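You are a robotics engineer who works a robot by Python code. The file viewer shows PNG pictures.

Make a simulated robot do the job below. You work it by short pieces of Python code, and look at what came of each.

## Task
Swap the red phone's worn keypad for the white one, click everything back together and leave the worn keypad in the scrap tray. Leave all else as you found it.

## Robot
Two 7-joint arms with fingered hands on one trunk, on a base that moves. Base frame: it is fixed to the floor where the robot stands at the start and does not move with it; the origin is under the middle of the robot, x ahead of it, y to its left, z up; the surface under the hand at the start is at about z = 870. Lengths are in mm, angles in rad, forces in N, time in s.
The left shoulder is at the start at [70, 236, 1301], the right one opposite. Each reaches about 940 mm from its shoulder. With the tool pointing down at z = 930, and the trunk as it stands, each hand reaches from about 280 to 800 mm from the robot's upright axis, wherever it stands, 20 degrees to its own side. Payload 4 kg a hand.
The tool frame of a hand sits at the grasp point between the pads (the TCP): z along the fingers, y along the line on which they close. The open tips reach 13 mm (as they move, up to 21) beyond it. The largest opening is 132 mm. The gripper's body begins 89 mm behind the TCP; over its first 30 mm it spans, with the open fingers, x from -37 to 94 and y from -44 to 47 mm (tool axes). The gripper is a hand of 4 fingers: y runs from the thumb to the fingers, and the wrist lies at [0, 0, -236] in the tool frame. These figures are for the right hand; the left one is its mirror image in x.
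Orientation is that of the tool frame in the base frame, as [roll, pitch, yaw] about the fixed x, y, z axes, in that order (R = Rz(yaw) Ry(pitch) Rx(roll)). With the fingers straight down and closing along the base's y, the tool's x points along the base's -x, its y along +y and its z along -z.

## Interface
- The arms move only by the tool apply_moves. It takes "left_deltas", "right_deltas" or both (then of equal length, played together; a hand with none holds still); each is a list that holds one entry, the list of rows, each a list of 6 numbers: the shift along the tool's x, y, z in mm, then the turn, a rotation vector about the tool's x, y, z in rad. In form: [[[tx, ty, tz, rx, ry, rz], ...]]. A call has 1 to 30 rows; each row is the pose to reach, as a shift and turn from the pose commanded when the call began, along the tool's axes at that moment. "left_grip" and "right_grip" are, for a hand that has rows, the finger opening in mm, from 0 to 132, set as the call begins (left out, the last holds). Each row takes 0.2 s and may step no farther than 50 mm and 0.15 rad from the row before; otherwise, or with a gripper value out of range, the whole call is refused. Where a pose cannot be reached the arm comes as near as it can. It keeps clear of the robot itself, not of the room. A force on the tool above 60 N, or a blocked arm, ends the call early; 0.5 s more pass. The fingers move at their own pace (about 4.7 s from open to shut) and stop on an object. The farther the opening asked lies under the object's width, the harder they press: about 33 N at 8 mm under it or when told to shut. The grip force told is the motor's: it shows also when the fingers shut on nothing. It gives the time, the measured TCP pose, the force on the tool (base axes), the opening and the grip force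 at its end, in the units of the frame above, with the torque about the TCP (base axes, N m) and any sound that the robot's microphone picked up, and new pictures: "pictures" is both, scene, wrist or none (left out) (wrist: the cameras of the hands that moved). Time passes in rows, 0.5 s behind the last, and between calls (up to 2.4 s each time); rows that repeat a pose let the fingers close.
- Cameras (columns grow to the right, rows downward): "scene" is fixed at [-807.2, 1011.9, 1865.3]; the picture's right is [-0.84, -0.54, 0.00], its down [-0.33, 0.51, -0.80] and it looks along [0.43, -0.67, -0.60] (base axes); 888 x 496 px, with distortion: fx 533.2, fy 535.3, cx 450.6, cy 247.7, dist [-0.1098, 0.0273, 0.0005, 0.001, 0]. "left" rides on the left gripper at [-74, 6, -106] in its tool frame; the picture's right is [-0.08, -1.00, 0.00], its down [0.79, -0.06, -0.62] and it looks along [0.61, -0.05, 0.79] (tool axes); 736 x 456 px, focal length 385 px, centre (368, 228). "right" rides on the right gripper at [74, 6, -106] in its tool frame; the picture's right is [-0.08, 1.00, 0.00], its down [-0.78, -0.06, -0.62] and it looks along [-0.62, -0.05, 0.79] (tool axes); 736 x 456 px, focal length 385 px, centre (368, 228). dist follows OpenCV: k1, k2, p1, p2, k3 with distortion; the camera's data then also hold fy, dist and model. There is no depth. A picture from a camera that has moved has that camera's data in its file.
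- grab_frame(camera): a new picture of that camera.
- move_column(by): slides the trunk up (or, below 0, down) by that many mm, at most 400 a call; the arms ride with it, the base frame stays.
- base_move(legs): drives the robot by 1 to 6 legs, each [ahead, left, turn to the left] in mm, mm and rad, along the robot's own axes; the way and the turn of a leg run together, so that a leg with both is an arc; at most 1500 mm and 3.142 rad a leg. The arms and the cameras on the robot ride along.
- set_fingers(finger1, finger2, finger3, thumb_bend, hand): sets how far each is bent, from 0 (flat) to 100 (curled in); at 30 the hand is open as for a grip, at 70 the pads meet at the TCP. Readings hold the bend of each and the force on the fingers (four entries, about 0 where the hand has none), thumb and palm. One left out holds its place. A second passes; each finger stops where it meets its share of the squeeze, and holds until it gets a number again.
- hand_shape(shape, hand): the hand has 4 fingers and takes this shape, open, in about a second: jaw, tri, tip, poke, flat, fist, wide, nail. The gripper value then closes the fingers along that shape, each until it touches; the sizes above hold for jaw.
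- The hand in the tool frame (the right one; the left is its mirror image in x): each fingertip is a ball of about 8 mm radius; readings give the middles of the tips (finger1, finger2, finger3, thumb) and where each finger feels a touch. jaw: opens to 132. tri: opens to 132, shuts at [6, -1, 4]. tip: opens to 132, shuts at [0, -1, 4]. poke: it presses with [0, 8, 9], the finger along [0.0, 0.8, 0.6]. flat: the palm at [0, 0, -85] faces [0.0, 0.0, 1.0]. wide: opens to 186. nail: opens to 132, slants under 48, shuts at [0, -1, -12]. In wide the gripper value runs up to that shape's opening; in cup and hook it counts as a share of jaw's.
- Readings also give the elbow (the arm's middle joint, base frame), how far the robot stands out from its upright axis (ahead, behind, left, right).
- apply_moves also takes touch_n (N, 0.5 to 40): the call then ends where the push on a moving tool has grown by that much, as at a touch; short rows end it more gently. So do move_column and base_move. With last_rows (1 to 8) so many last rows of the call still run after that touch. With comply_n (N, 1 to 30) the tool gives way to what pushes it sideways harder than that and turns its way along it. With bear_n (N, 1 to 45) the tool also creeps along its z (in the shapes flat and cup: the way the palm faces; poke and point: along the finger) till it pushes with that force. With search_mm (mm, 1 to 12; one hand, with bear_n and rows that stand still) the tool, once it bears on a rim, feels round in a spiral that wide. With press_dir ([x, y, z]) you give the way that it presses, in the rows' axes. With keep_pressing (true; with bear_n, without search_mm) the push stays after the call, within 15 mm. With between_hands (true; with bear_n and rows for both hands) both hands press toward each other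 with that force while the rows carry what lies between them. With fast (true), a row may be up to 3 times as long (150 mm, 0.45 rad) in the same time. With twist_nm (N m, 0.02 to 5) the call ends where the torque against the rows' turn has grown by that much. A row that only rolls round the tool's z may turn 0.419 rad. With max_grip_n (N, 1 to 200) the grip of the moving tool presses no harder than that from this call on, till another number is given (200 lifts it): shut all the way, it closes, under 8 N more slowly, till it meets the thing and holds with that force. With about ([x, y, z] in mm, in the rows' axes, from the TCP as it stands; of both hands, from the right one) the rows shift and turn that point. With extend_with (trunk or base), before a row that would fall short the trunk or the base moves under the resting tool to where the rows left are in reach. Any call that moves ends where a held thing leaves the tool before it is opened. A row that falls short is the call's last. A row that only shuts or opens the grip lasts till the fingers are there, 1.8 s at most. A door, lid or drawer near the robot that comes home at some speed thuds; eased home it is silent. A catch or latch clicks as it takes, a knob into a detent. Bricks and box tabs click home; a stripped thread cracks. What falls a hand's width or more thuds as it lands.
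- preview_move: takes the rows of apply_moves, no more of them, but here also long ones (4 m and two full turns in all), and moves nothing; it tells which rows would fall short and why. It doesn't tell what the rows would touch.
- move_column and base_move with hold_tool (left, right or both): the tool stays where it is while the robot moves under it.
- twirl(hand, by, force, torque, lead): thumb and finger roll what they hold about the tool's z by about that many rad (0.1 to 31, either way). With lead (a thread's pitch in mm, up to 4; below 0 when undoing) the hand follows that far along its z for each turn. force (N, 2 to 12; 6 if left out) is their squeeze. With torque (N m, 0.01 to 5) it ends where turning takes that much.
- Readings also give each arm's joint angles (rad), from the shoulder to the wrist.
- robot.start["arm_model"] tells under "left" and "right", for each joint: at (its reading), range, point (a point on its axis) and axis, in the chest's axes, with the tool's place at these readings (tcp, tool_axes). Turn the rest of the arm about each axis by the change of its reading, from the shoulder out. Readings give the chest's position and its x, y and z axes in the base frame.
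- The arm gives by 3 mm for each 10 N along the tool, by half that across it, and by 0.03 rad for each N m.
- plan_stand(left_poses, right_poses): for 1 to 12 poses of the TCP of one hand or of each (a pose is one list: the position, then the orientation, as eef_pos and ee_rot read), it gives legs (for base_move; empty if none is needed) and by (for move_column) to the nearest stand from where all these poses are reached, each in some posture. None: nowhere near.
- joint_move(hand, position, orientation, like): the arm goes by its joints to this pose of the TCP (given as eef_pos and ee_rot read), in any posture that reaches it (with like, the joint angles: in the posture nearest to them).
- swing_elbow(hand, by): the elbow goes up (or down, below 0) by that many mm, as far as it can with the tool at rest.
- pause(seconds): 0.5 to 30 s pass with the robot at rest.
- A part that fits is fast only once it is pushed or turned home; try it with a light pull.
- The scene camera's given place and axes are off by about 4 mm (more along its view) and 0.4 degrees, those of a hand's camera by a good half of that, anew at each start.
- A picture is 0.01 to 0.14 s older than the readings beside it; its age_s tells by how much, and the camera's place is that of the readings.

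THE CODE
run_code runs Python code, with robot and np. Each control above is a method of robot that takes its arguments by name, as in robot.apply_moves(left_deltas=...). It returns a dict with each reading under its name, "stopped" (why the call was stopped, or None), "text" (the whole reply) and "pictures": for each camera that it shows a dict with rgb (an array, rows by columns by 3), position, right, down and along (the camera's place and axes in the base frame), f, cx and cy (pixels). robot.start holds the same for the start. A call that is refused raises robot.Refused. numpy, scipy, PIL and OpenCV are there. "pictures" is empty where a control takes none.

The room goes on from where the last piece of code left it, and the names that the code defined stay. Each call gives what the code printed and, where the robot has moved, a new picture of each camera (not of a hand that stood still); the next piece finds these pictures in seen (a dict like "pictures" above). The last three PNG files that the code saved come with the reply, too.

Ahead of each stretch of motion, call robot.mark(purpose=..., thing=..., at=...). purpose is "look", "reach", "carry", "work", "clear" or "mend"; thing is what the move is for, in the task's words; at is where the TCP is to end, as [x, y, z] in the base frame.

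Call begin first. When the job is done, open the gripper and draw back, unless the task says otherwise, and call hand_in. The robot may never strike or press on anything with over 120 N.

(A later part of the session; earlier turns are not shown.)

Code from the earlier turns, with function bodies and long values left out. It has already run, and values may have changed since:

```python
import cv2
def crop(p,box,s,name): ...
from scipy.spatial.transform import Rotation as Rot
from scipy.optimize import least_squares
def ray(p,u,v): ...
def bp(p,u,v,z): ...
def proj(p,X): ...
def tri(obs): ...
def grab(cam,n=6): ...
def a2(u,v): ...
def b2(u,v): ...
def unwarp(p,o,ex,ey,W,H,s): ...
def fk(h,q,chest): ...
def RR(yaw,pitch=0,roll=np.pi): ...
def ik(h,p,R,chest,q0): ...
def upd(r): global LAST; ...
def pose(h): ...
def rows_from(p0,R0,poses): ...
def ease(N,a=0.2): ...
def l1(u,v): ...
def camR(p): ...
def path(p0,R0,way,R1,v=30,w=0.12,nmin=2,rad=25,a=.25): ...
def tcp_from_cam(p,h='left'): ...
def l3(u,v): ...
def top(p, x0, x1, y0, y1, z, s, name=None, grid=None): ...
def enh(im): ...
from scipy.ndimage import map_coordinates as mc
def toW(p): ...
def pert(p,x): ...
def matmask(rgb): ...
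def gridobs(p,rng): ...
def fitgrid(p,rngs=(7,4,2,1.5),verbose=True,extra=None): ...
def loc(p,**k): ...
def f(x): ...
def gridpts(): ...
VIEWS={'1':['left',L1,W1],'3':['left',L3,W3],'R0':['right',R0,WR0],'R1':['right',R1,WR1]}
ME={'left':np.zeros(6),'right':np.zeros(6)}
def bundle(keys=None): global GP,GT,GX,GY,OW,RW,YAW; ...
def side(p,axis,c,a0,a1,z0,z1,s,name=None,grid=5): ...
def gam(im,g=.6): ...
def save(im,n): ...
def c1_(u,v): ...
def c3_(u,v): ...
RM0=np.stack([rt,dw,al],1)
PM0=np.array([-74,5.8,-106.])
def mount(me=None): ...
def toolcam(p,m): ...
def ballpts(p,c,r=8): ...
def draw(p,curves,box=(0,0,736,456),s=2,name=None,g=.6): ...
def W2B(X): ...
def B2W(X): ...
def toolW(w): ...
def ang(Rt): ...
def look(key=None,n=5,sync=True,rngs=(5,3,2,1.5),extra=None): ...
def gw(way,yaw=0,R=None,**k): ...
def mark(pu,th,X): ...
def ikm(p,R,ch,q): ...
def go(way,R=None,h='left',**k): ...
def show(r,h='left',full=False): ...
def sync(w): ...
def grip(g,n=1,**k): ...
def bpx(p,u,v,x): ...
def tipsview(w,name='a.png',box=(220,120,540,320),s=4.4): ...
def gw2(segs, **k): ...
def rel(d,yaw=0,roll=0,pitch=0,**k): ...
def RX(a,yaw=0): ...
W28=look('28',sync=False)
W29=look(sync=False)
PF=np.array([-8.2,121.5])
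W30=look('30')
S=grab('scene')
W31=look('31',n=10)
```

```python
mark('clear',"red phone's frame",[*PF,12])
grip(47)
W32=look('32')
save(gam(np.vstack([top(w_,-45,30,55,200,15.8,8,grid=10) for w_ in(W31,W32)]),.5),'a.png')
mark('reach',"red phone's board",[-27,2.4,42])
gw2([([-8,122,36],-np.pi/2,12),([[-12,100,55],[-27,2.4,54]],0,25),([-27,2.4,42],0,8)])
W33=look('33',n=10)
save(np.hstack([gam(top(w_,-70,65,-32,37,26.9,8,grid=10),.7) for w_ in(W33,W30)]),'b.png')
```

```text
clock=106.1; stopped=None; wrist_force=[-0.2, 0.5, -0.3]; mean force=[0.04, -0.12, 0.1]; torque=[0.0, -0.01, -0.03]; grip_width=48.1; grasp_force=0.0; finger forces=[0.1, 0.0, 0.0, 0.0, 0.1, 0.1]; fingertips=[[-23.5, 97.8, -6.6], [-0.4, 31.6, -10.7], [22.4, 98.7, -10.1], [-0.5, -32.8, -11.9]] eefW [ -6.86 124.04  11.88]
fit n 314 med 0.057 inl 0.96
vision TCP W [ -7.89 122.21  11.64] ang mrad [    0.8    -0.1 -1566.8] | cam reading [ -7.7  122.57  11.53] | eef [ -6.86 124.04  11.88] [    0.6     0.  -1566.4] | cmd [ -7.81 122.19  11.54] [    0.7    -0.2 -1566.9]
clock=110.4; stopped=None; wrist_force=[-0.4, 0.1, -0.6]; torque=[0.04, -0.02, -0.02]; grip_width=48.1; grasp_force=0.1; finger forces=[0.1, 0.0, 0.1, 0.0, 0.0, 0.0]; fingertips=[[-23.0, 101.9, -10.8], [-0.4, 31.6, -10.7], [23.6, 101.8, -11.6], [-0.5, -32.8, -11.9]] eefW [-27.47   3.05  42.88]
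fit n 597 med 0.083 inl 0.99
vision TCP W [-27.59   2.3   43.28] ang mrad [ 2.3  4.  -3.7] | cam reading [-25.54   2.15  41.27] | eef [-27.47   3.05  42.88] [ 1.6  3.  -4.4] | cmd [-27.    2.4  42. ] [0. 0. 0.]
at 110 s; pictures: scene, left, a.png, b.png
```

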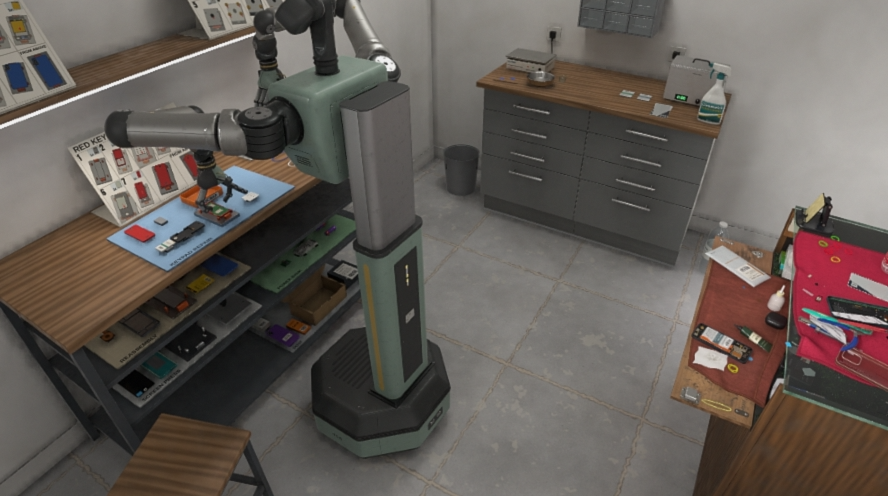

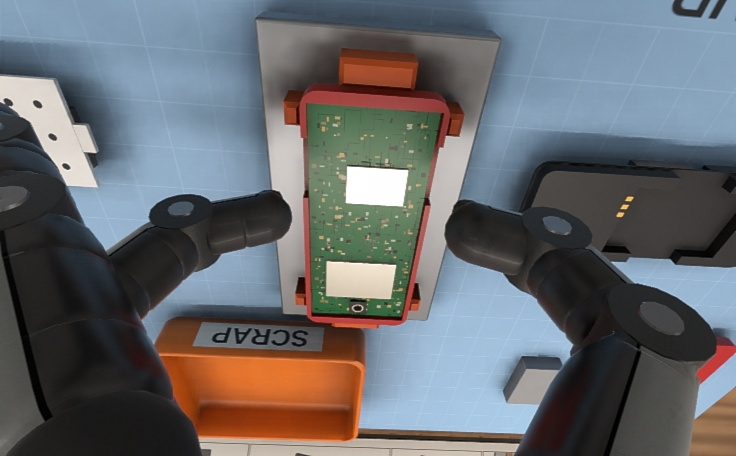

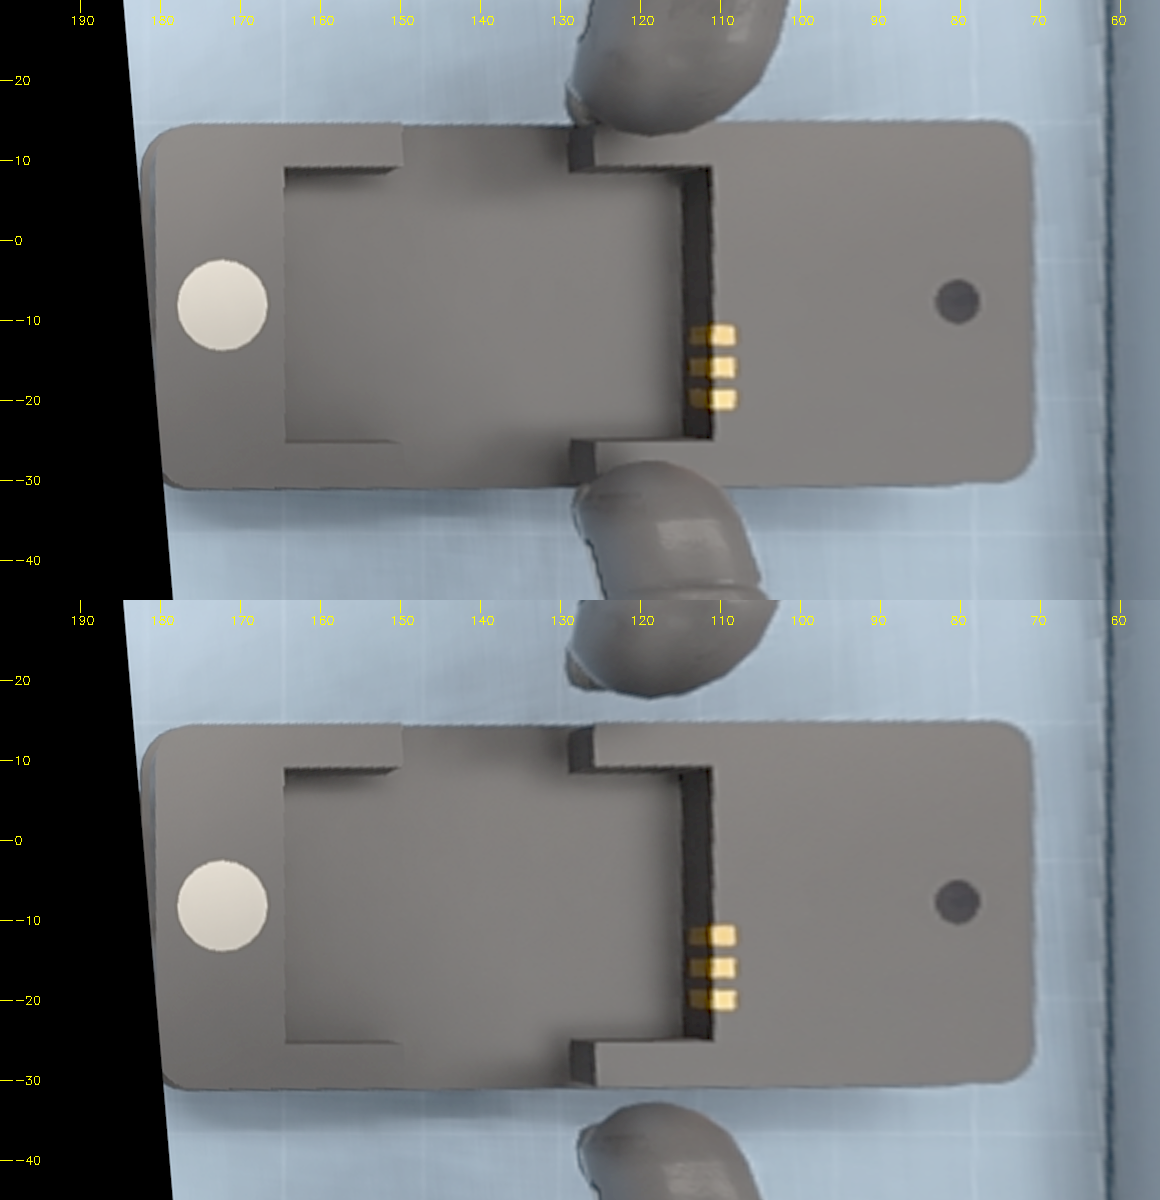

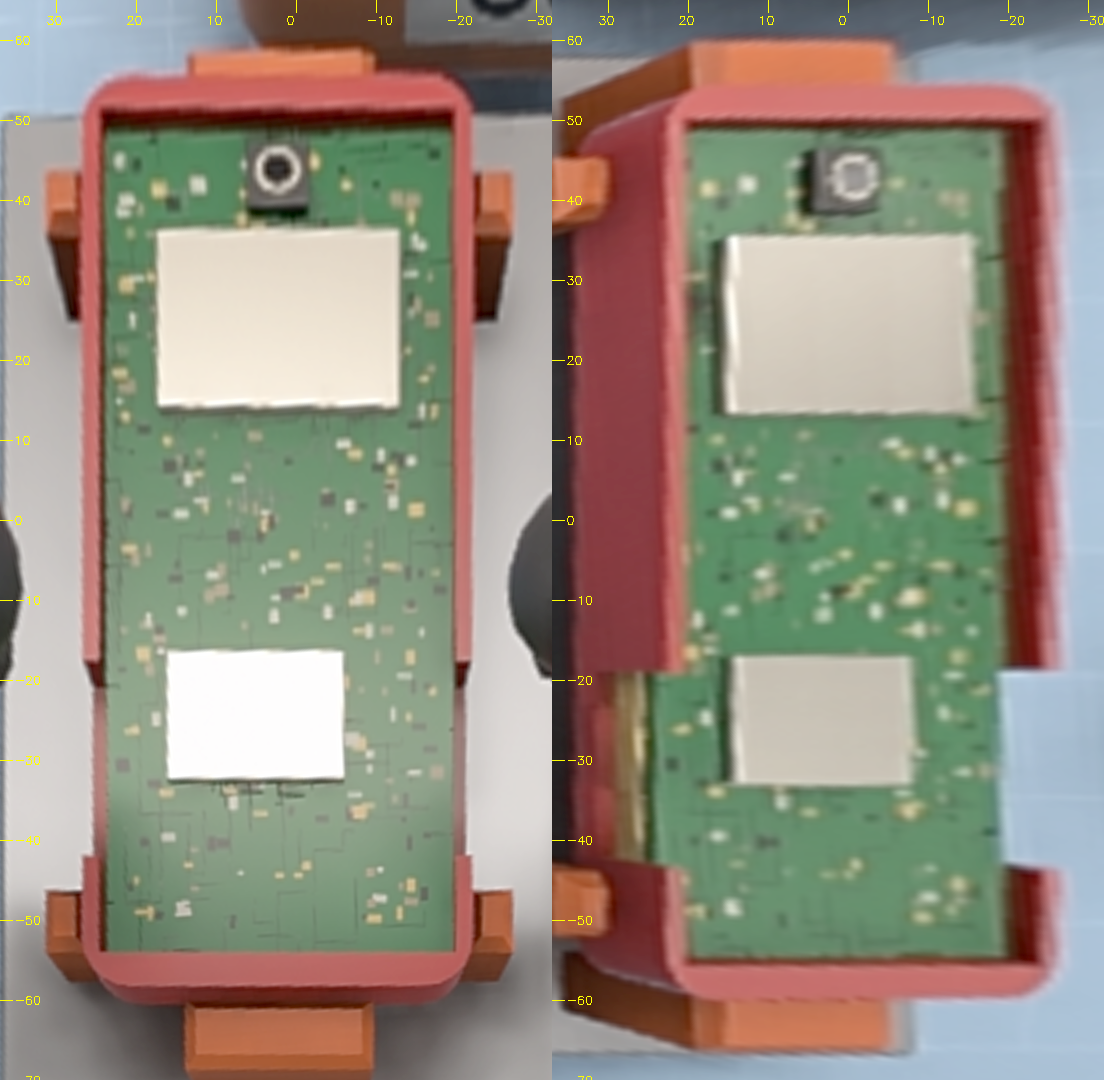

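```python
save(gam(np.vstack([side(w_,'y',23.8,-48,-12,20,31,36,grid=1) for w_ in(W30,W31,W32)]),.8),'b.png')
rel([[.5,0,-8],[.5,0,-16]],v=5,hold=1)
w=look()
p=toolW(w)[0]
rel([0,np.clip(2.35-p[1],-1,1)*.5,23.2-p[2]],v=1.5,hold=1)
W34=look('34');tipsview(W34)
```

```text
clock=111.7; stopped=None; wrist_force=[0.3, -0.1, 0.1]; torque=[0.02, 0.0, -0.01]; grip_width=48.1; grasp_force=0.0; finger forces=[0.0, 0.1, 0.1, 0.1, 0.1, 0.0]; fingertips=[[-23.0, 101.9, -10.8], [-0.4, 31.6, -10.7], [23.6, 101.8, -11.6], [-0.5, -32.8, -11.9]] eefW [-27.     4.54  26.68]
   cmd [628.01 179.46 905.7 ]
fit n 531 med 0.088 inl 0.99
vision TCP W [-27.78   3.48  27.09] ang mrad [ 1.8  3.9 -4.3] | cam reading [-26.88   3.2   26.77] | eef [-27.     4.54  26.68] [ 1.6  3.  -4.4] | cmd [-27.09   2.3   27.28] [ 2.3  4.  -3.7]
clock=112.8; stopped=None; wrist_force=[-0.5, -0.7, -1.2]; torque=[0.01, -0.01, 0.02]; grip_width=48.1; grasp_force=0.1; finger forces=[0.0, 0.0, 0.0, 0.1, 0.0, 0.0]; fingertips=[[-23.0, 101.9, -10.8], [-0.4, 31.6, -10.7], [23.6, 101.8, -11.6], [-0.5, -32.8, -11.9]] eefW [-27.59   2.66  23.38]
   cmd [627.29 180.11 901.62]
fit n 516 med 0.083 inl 0.99
vision TCP W [-27.79   3.06  23.72] ang mrad [ 1.5  3.2 -4.5] | cam reading [-27.27   2.57  23.27] | eef [-27.59   2.66  23.38] [ 1.6  3.  -4.4] | cmd [-27.78   2.98  23.2 ] [ 1.8  3.9 -4.3]
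at 113 s; pictures: scene, left, b.png, a.png
```

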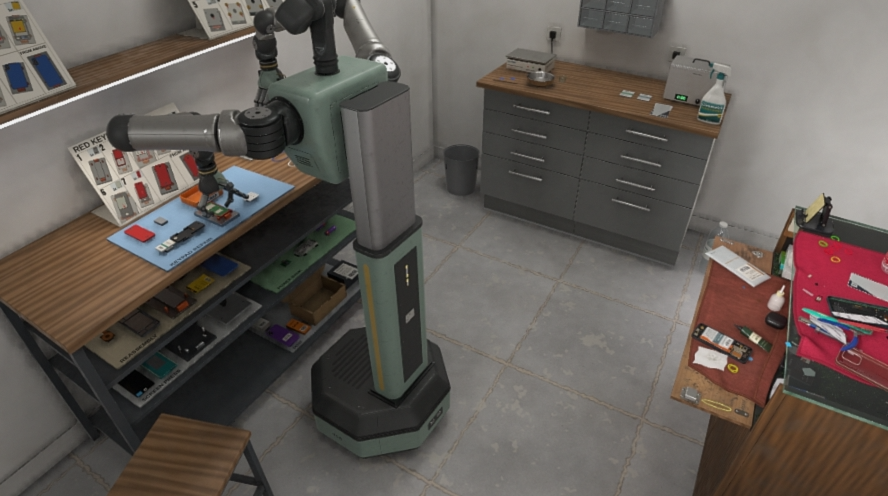

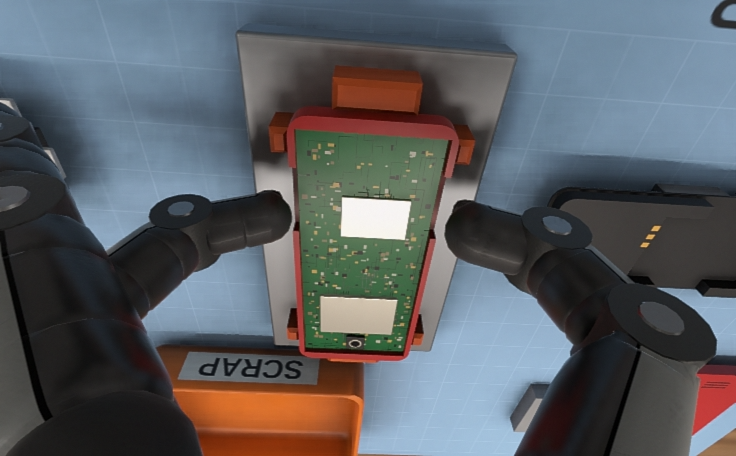

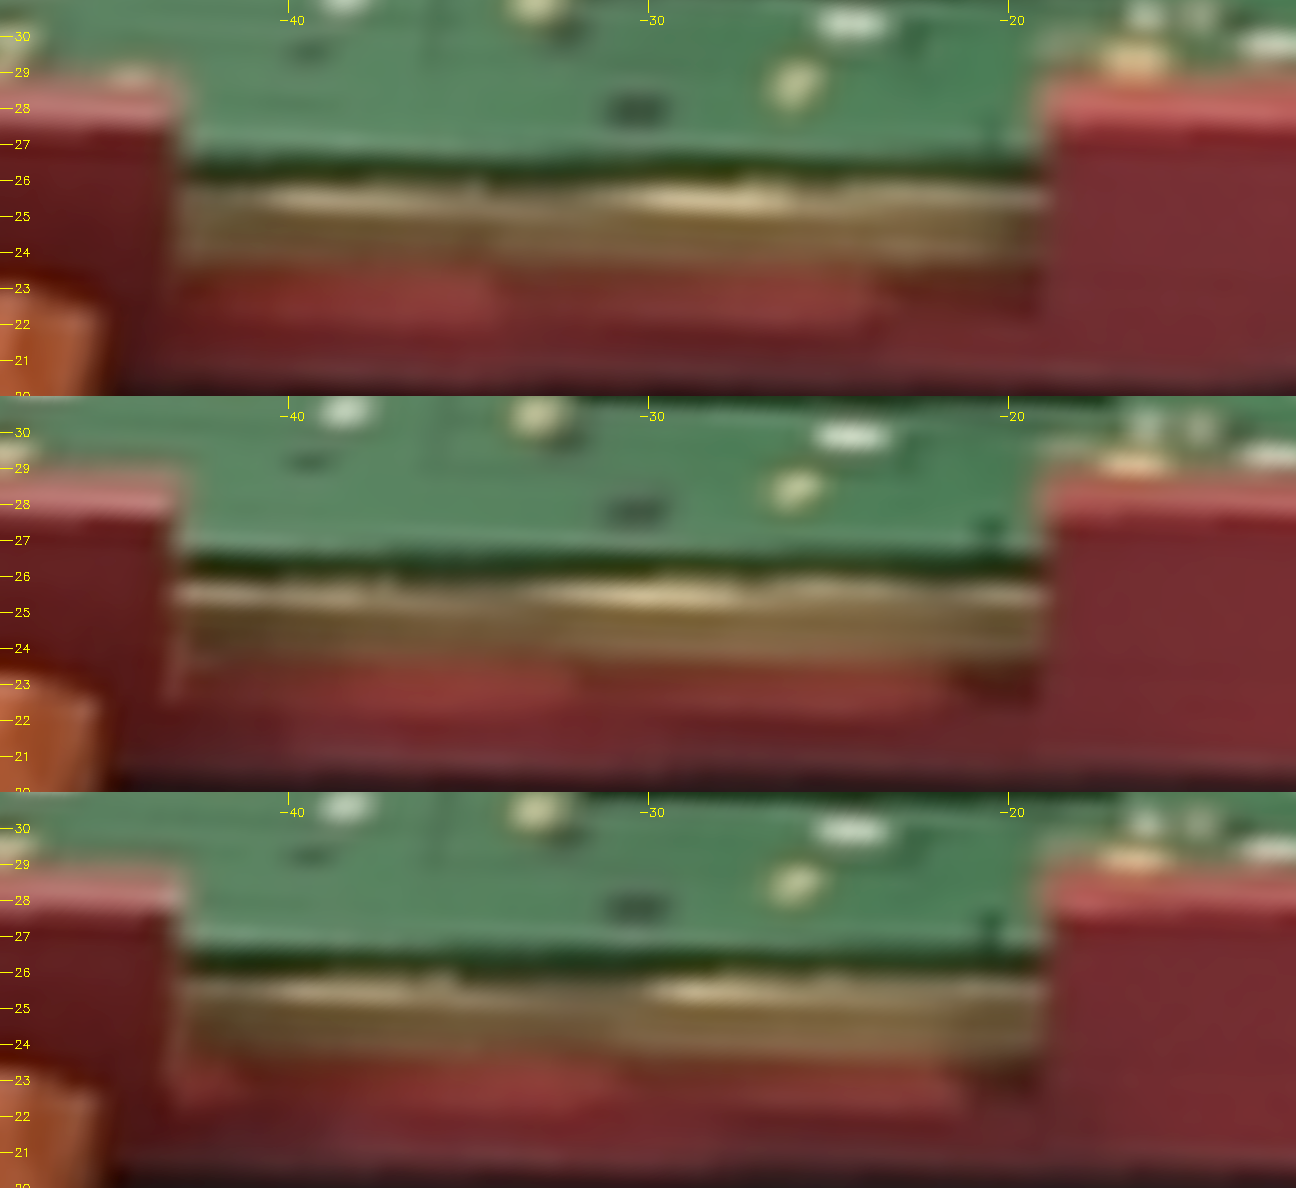

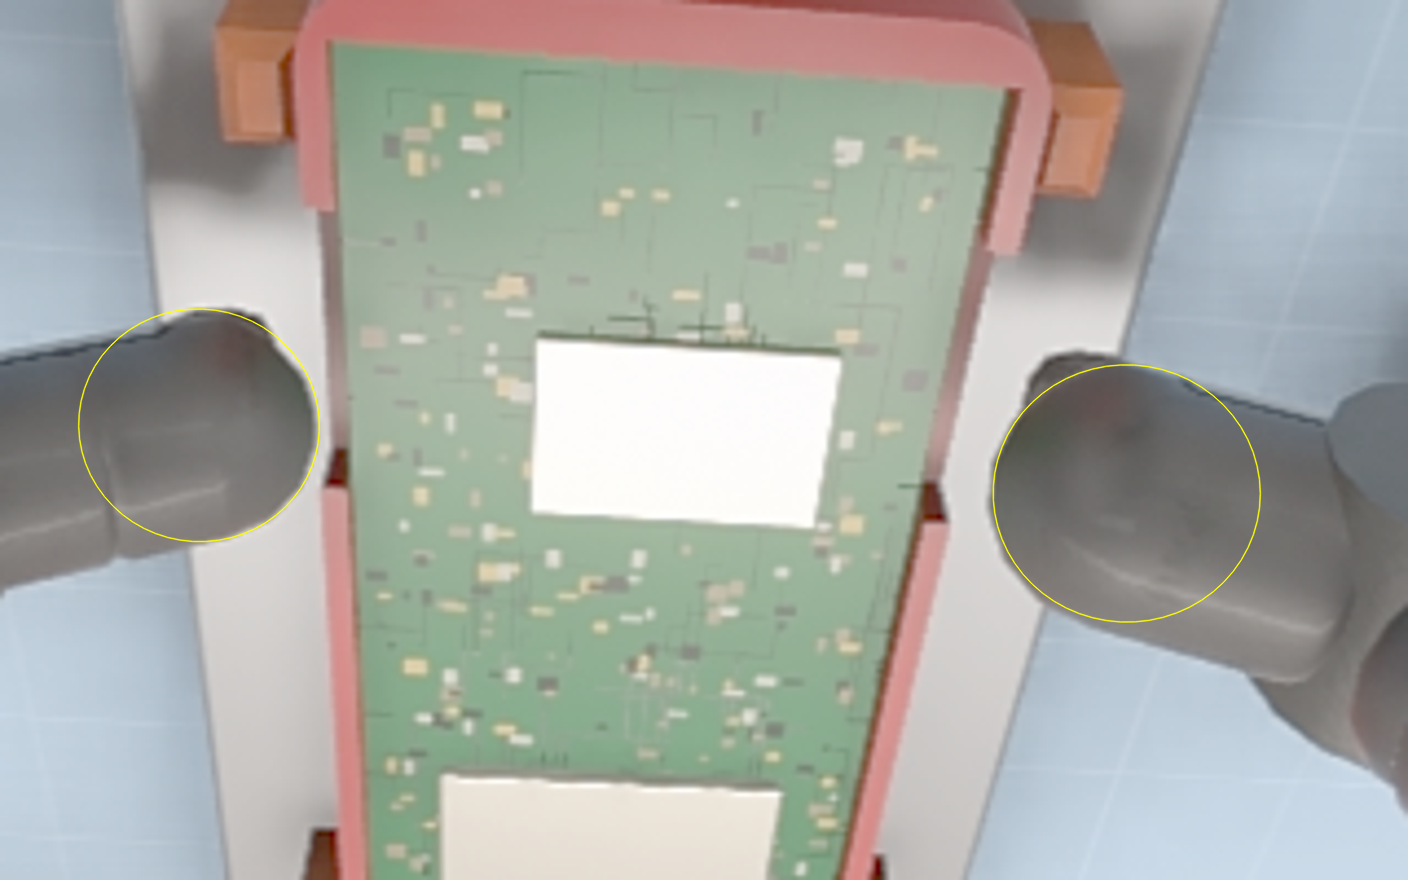

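```python
import time
ME_FIX=ME['left'].copy()
def mount(me=None):
    me=ME_FIX if me is None else me
    return PM0+RM0@me[:3],RM0@Rot.from_rotvec(me[3:]).as_matrix()
t=time.time()
ks=['1','3','R0','5','6','7','11','12','14','17','21','23','30','32','33','34']
old={k:toolW(VIEWS[k][2])[0] for k in ks}
bundle(ks);print(time.time()-t)
for k in VIEWS:
    if k not in ks: VIEWS[k][2]=fitgrid(VIEWS[k][2],(1.5,1.5),False)
for k in ks: print(k,toolW(VIEWS[k][2])[0],toolW(VIEWS[k][2])[0]-old[k],ang(toolW(VIEWS[k][2])[1]))
print(mount()[0],mount(ME['left'])[0])
V=lambda k:VIEWS[str(k)][2]
W34=V(34);sync(W34)
save(np.hstack([gam(top(V(k),-65,60,-27,32,26.8,8,grid=10),.7) for k in(34,33,30)]),'a.png')
save(gam(np.vstack([side(V(k),'y',23.8,-48,-12,20,31,36,grid=1) for k in(30,32)]),.8),'b.png')
```

```text
OW [655.46 178.29 877.6 ] 0.0464 sp 19.813 20.003 {'left': (array([-0.64,  0.33,  2.12]), array([-2.91, -0.38, -2.04])), 'right': (array([-2.51,  0.58, -1.32]), array([-0.52, -1.46, -0.43]))} 0.06195230898251202
6.132704019546509
1 [ 57.19 258.33 342.01] [0.26 0.38 0.8 ] [   1.3   -1.4 3093.9]
3 [-36.36  -1.82 112.72] [-0.09 -0.08  0.37] [  0.2   0.3 -14.1]
R0 [ -17.5  -330.52  262.56] [-0.1  -0.7   0.61] [  -1.3    2.6 -204.4]
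5 [-12.3    6.38 132.87] [-0.06 -0.07  0.39] [-2.3  6.5  2.3]
6 [-46.62 188.9  157.02] [-0.12  0.17  0.45] [-4.5  0.2  1.3]
7 [-3.17 -0.11 40.9 ] [-0.02 -0.09  0.23] [-4.   1.3  1.8]
11 [-15.01   2.54  75.29] [-0.05 -0.08  0.29] [ 7.5 -0.6 -0.2]
12 [-15.62   2.78  56.31] [-0.05 -0.07  0.27] [-2.  -2.5  0.1]
14 [-14.71   2.05  27.72] [-0.04 -0.07  0.21] [-2.3  0.3 -0.5]
17 [ -9.14 213.28  17.88] [0.08 0.4  0.22] [   -4.2     1.9 -1568.4]
21 [-5.53  1.   81.02] [-0.04 -0.08  0.31] [ 0.4 -6.2  2.7]
23 [ 1.09  2.22 39.09] [-0.01 -0.07  0.22] [-3.3 -1.6 -6.2]
30 [ -8.15 120.87  22.97] [0.08 0.24 0.22] [    0.2     0.3 -1567.2]
32 [ -7.82 122.45  11.84] [0.07 0.24 0.2 ] [    1.      0.  -1566.7]
33 [-27.66   2.23  43.54] [-0.07 -0.07  0.26] [ 2.1  3.9 -3.8]
34 [-27.85   2.99  23.93] [-0.06 -0.07  0.2 ] [ 1.4  3.  -4.6]
[ -72.2     6.01 -104.47] [ -72.38    6.32 -104.53]
at 113 s; pictures: a.png, b.png
```

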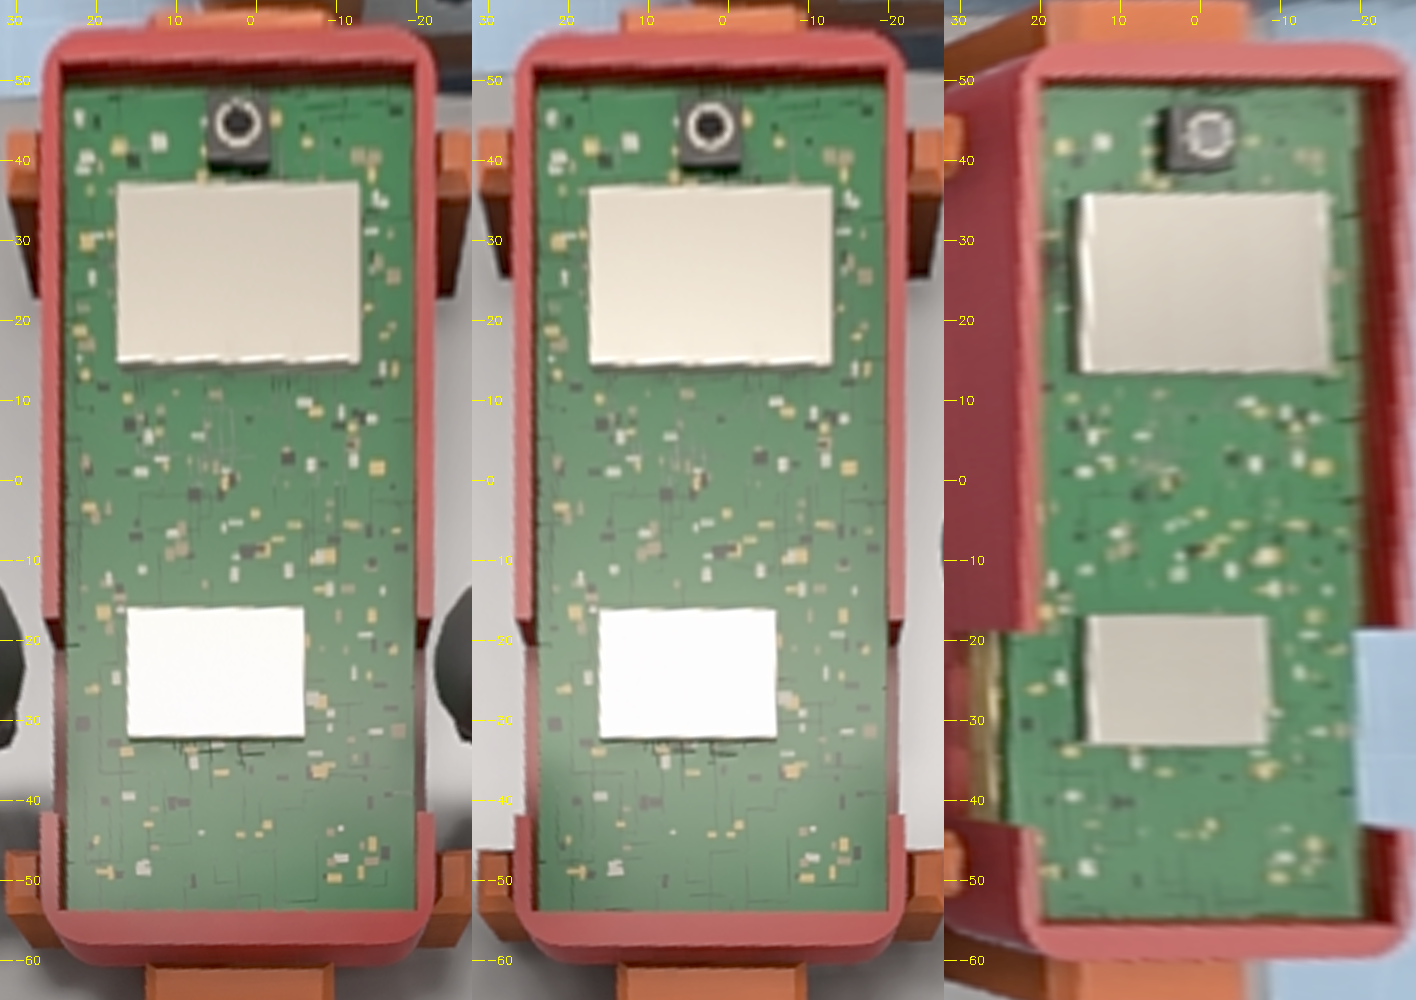

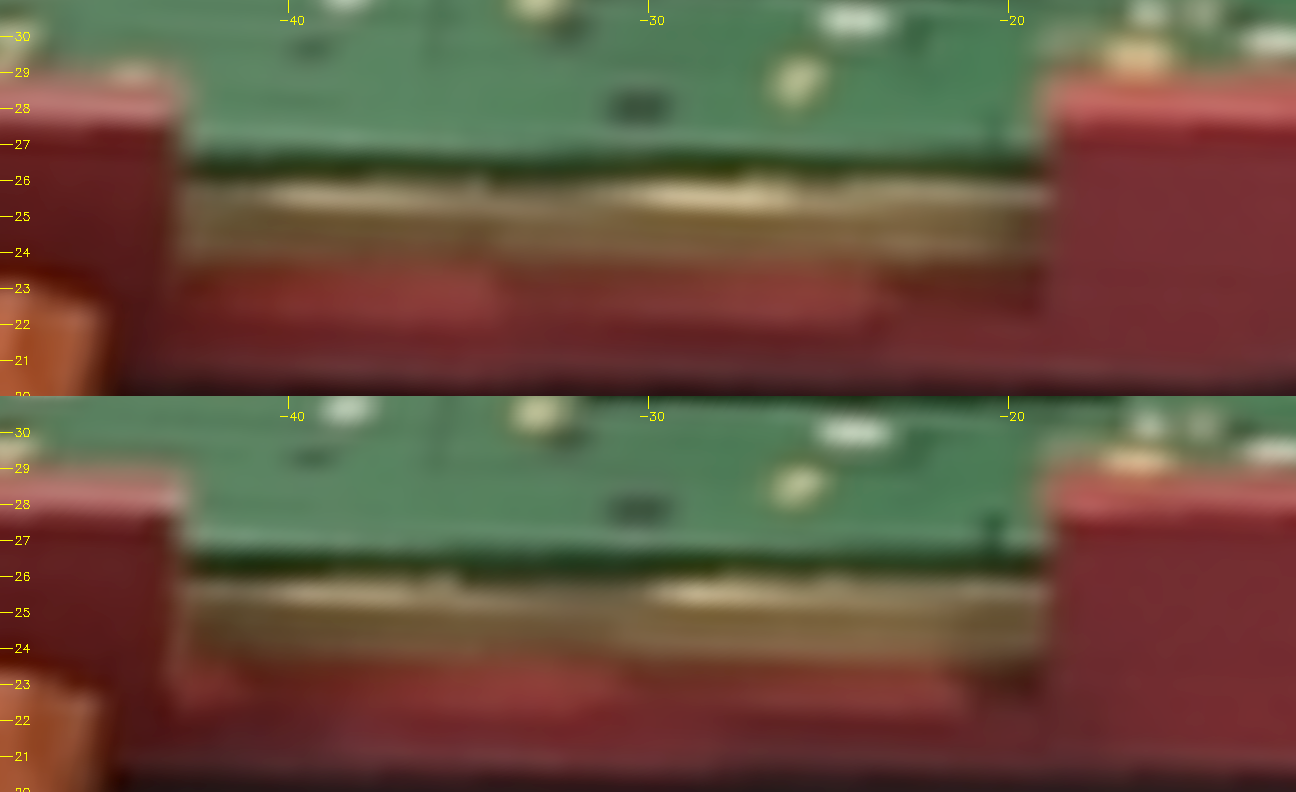

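```python
rel([0,-.2,-.9],nmin=2)
w=look()
```

```text
clock=113.5; stopped=None; wrist_force=[0.5, -0.3, 0.5]; torque=[0.0, -0.02, 0.01]; grip_width=48.1; grasp_force=0.2; finger forces=[0.1, 0.0, 0.0, 0.0, 0.0, 0.0]; fingertips=[[-23.0, 101.9, -10.8], [-0.4, 31.6, -10.7], [23.6, 101.8, -11.6], [-0.5, -32.8, -11.9]] eefW [-27.57   2.69  23.9 ]
   cmd [627.51 179.79 900.62]
fit n 514 med 0.066 inl 1.0
vision TCP W [-27.57   2.14  23.21] ang mrad [ 1.2  3.1 -4.8] | cam reading [-26.79   2.44  23.05] | eef [-27.57   2.69  23.9 ] [ 1.6  3.  -5.4] | cmd [-27.85   2.79  23.03] [ 1.4  3.  -4.6]
at 114 s; pictures: scene
```

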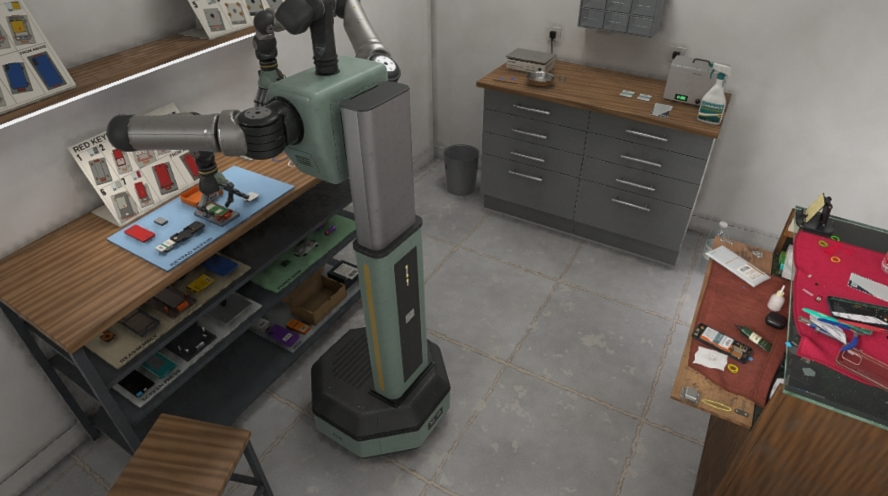

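```python
r=grip(27,n=5,max_grip_n=9)
W35=look('35',n=10);tipsview(W35)
```

```text
clock=115.6; stopped=None; wrist_force=[-0.7, 1.0, 0.5]; mean force=[0.03, 0.87, 0.17]; torque=[0.03, -0.03, 0.0]; grip_width=34.8; grasp_force=8.7; finger forces=[0.1, 10.7, 0.0, 0.1, 7.9, 0.0]; fingertips=[[-22.8, 84.0, 1.4], [0.6, 26.3, -10.7], [22.8, 80.5, 2.3], [0.5, -28.3, -12.0]]; touch=[None, [-2.0, 20.7, -3.3], None, [1.3, -21.3, -3.3]] eefW [-27.78   2.4   23.5 ]
fit n 479 med 0.067 inl 1.0
vision TCP W [-27.74   1.85  22.82] ang mrad [ 1.5  2.5 -4.3] | cam reading [-26.92   2.22  22.61] | eef [-27.78   2.4   23.5 ] [ 1.6  1.  -5.4] | cmd [-27.57   2.14  23.21] [ 1.2  3.1 -4.8]
at 116 s; pictures: scene, left, a.png
```

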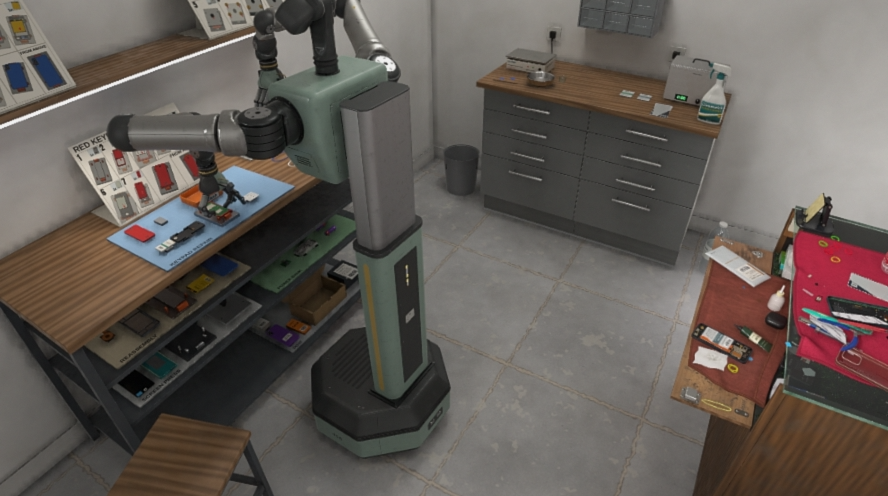

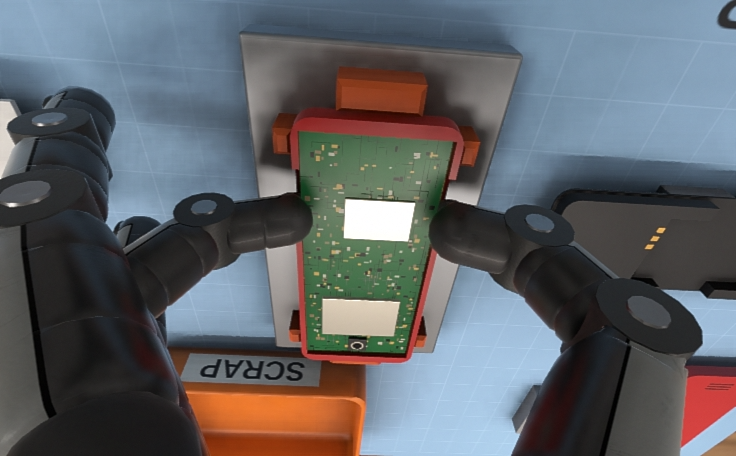

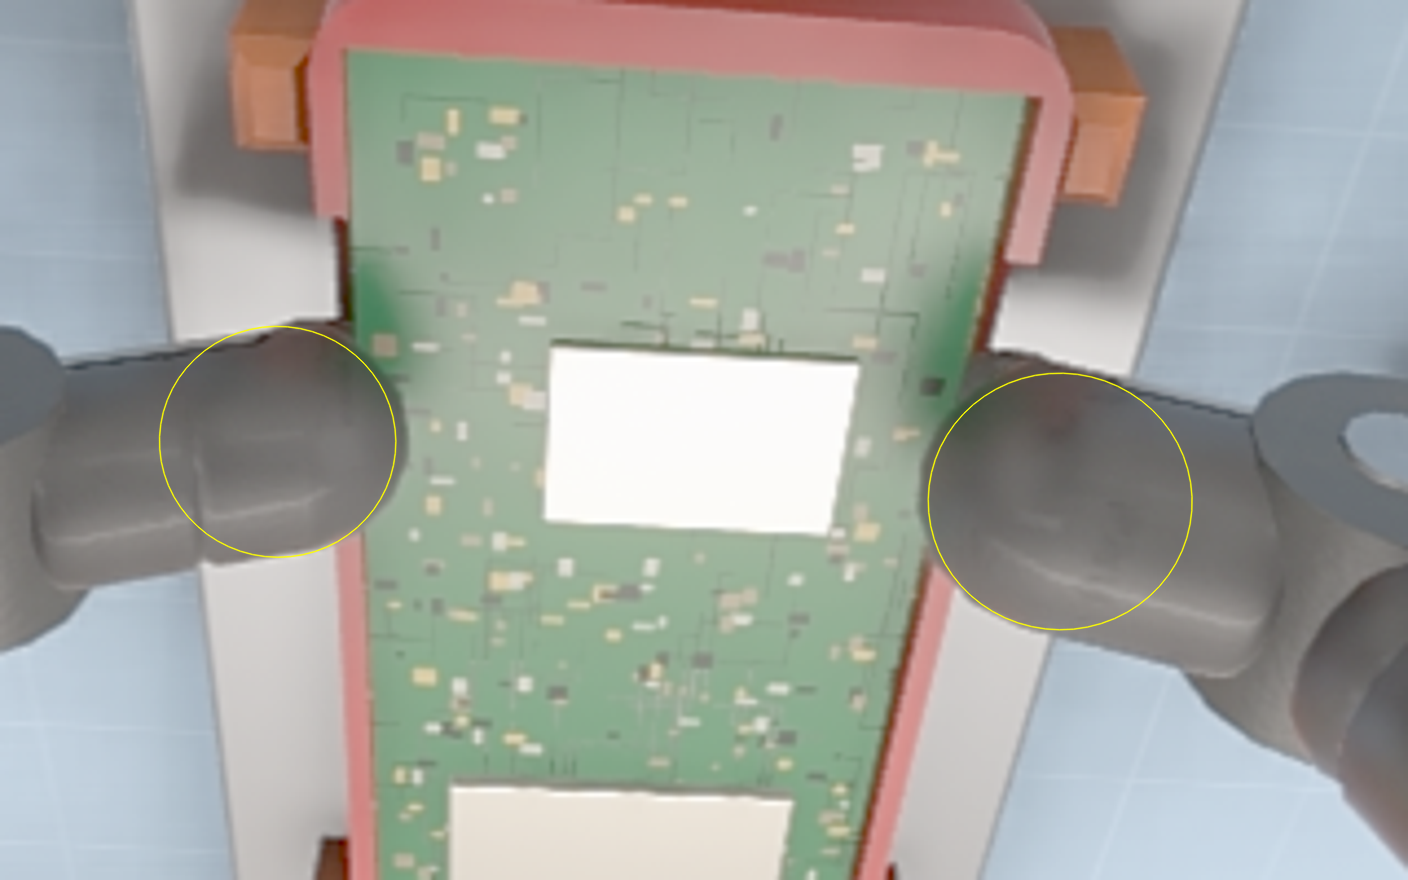

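```python
mark('work',"red phone's board",[-27.7,2,31])
rel([0,0,8],v=1.6,hold=1,touch_n=12)
W36=look(sync=False,n=8);tipsview(W36)
dz=toolW(W36)[0][2]-toolW(W35)[0][2]
save(np.hstack([gam(top(W35,-65,60,-27,32,26.8,8,grid=10),.7),gam(top(W36,-65,60,-27,32,26.8+dz,8,grid=10),.7)]),'b.png')
```

```text
clock=117.0; stopped=stopped in row 6 (left hand): the held thing left the tool; the commanded pose is now the measured one; wrist_force=[0.4, -0.1, -0.3]; torque=[-0.02, -0.01, -0.03]; grip_width=22.9; grasp_force=0.0; finger forces=[0.1, 0.0, 0.0, 0.1, 0.0, 0.0]; fingertips=[[-23.2, 91.3, -3.7], [-0.6, 17.2, -12.7], [23.4, 91.1, -1.9], [-0.3, -21.2, -13.6]] eefW [-26.93   3.56  29.6 ]
   EXTRA {'stopped in row 6 (left hand)': 'the held thing left the tool; the commanded pose is now the measured one'}
   cmd [628.4 180.6 907.2]
fit n 513 med 0.056 inl 1.0
vision TCP W [-28.04   2.61  28.66] ang mrad [ 0.6  2.8 -4.7] | cam reading [-27.98   2.2   28.28] | eef [-26.93   3.56  29.6 ] [-0.6  3.  -5.4] | cmd [-26.93   3.56  29.6 ] [-0.6  3.  -5.4]
at 117 s; pictures: scene, left, a.png, b.png
```

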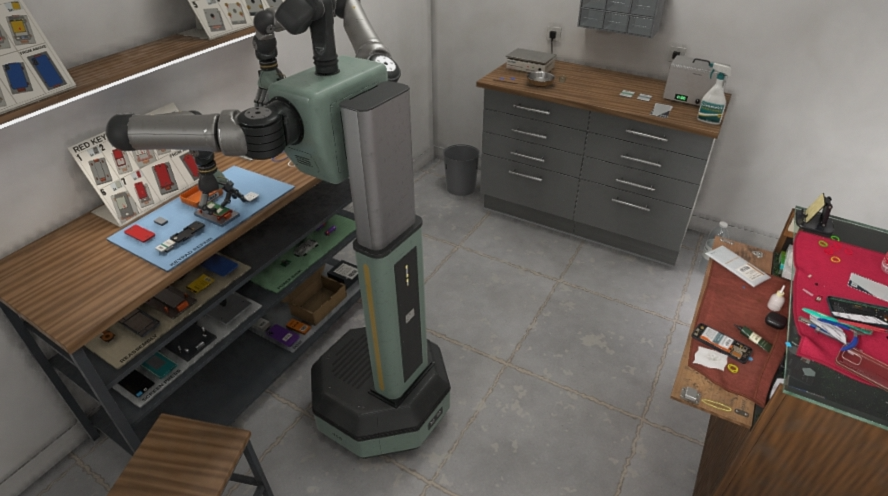

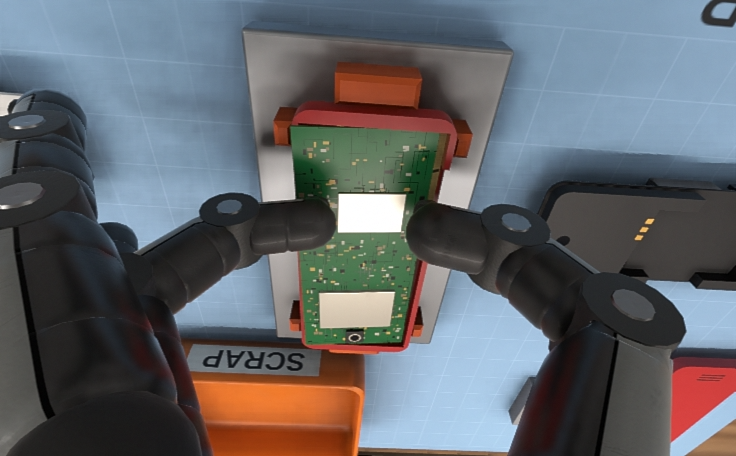

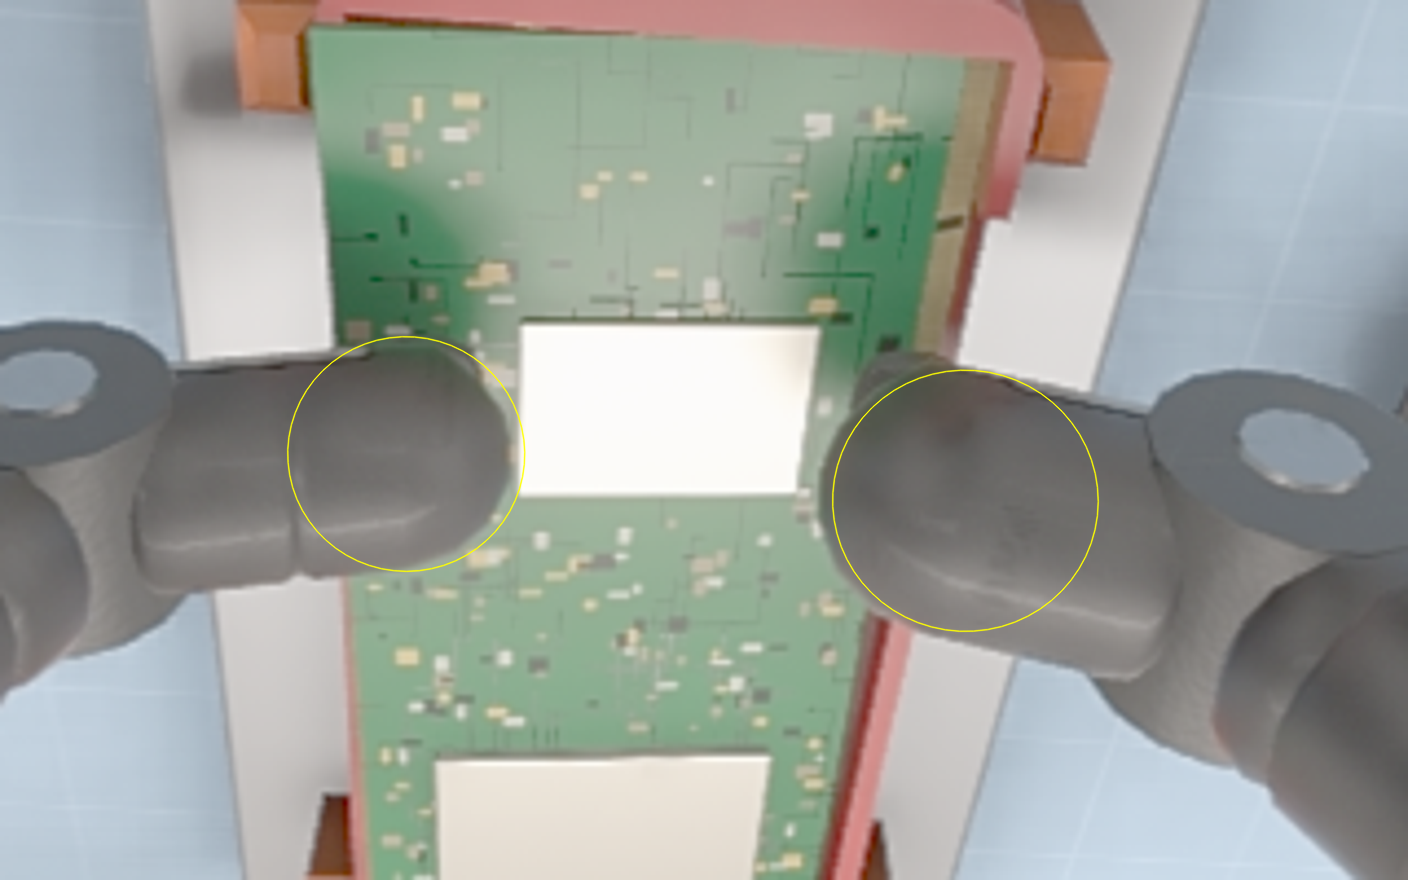

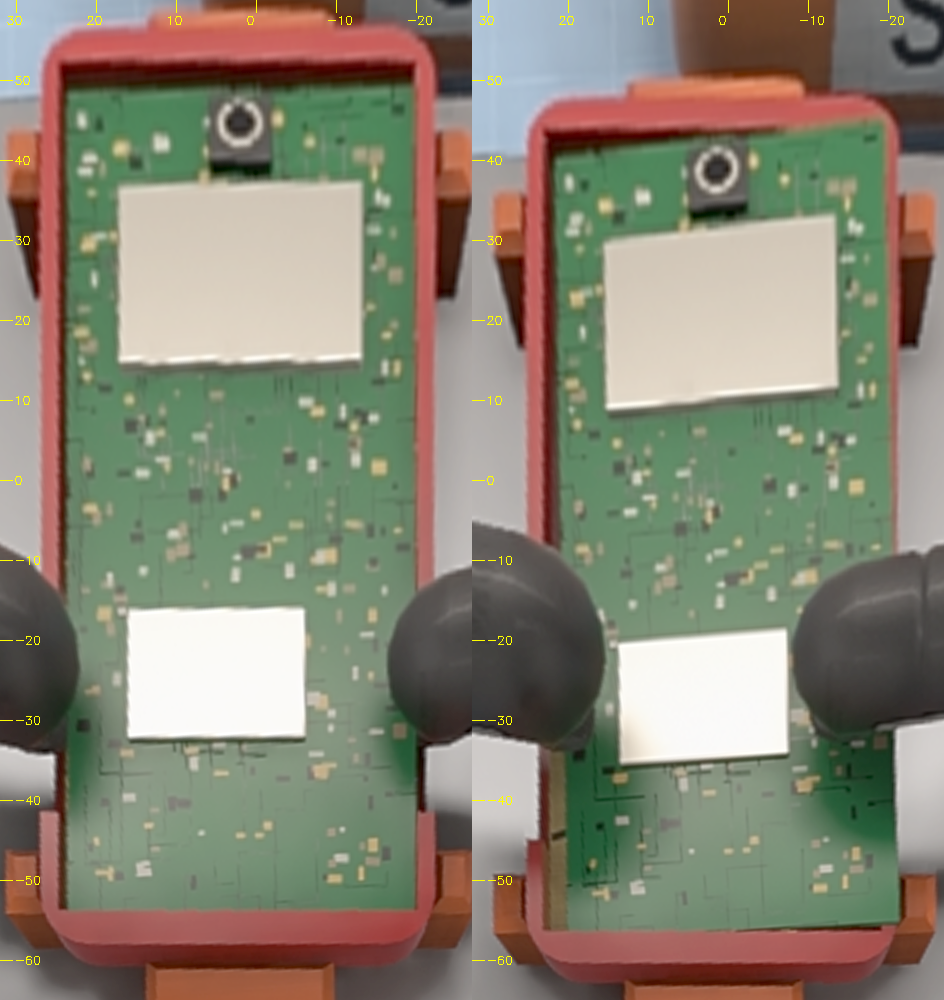

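```python
def feat(rgb,s1=.8,s2=4):
    g=np.log(np.clip(rgb.astype(np.float32),0,215)@np.array([.6,.15,.25],np.float32)+12)
    return cv2.GaussianBlur(g,(0,0),s1)-cv2.GaussianBlur(g,(0,0),s2)
def rectpts(x0,x1,y0,y1,z,d=.5,ex=()):
    X=np.array([[x,y,z] for x in np.arange(x0,x1,d) for y in np.arange(y0,y1,d)])
    for a,b,c,e_ in ex: X=X[~((X[:,0]>a)&(X[:,0]<b)&(X[:,1]>c)&(X[:,1]<e_))]
    return X
def samp(F,p,X):
    q=proj(p,X);return mc(F,[q[:,1],q[:,0]],order=1,mode='nearest')
def register(ref,X,C,w,p0,R0=np.eye(3),sig=(3,1.8,1,.7),dark=None,free=range(6)):
    # returns the place of the point C and the rotation of the part
    x=np.zeros(6);free=list(free)
    T=lambda x:(X-C)@(Rot.from_rotvec(x[3:]).as_matrix()@R0).T+p0+x[:3]
    for s1 in sig:
        A=samp(feat(ref['rgb'],s1,s1*2+2),ref,X);F=feat(w['rgb'],s1,s1*2+2)
        q=proj(w,T(x));ok=(q[:,1]>3)&(q[:,1]<452)
        if dark is not None:
            m=cv2.dilate(dark(w['rgb']).astype(np.uint8),np.ones((13,13),np.uint8));ok&=samp(m.astype(float),w,T(x))<.5
        def f(y):
            z=x.copy();z[free]=y;b=samp(F,w,T(z))[ok];return b*(A[ok].std()/b.std())-A[ok]
        def J(y):
            st_=np.array([.05,.05,.05,.001,.001,.001])[free];return np.stack([(f(y+np.eye(len(y))[i]*st_[i])-f(y-np.eye(len(y))[i]*st_[i]))/(2*st_[i]) for i in range(len(y))],1)
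        s=least_squares(f,x[free],jac=J,loss='soft_l1',f_scale=.03,x_scale=np.array([1,1,1,.02,.02,.02])[free],max_nfev=30);x[free]=s.x
    R=Rot.from_rotvec(x[3:]).as_matrix()@R0
    print('reg',p0+x[:3],(Rot.from_matrix(R).as_euler('xyz')*1e3).round(1),'res',(s.fun.std()/A[ok].std()).round(2),ok.mean().round(2))
    return p0+x[:3],R
def fingermask(rgb):
    f=rgb.astype(int);m=(f.max(2)<75)&(f[...,1]-f[...,0]<8)
    return cv2.morphologyEx(m.astype(np.uint8),cv2.MORPH_OPEN,np.ones((15,15),np.uint8))>0
XB=rectpts(-52,47,-17,21.8,26.85,ex=[(-35,-12.5,-9,19),(11,41,-16,20),(37,50,-4,8)])
XB=np.vstack([XB,rectpts(-34.3,-15.7,-7,17,28.1,ex=[(-31.5,-18.5,-4,14)]),rectpts(12,36.5,-14,18.5,28.2,ex=[(15,34,-11,15.5)])])
CB=np.array([-3,2.3,26.85])
for k in(33,35): register(W34,XB,CB,V(k),CB,dark=fingermask)
pb,Rb=register(W34,XB,CB,W36,CB+[0,-1.5,1.5],Rot.from_euler('xyz',[-.07,0,.015]).as_matrix(),dark=fingermask)
for c in([-28,23.8,26.85],[-28,-19.2,26.85],[-55,23.8,26.85],[-55,-19.2,26.85],[49,23.8,26.85],[49,-19.2,26.85]): print(c,pb+Rb@(c-CB))
def partview(w,p,R,C):
    q=dict(w);q['position']=R.T@(w['position']-p)+C;q['right'],q['down'],q['along']=(R.T@camR(w)).T;return q
save(np.hstack([gam(top(w_,-65,60,-27,32,z,8,grid=10),.7) for w_,z in((W34,26.85),(partview(W36,pb,Rb,CB),26.85),(W36,25.4))]),'b.png')
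```

```text
reg [-3.06  2.3  26.98] [-0.1  1.5 -0.2] res 0.22 1.0
reg [-3.26  2.14 27.07] [-10.2   1.3  -3. ] res 0.16 0.98
reg [-2.95  0.92 28.55] [-80.1   2.2  12.7] res 0.32 0.88
[-28, 23.8, 26.85] [-28.23  22.03  26.89]
[-28, -19.2, 26.85] [-27.67 -20.83  30.33]
[-55, 23.8, 26.85] [-55.23  21.69  26.95]
[-55, -19.2, 26.85] [-54.67 -21.17  30.39]
[49, 23.8, 26.85] [48.76 23.01 26.72]
[49, -19.2, 26.85] [ 49.32 -19.85  30.16]
at 117 s; pictures: b.png
```

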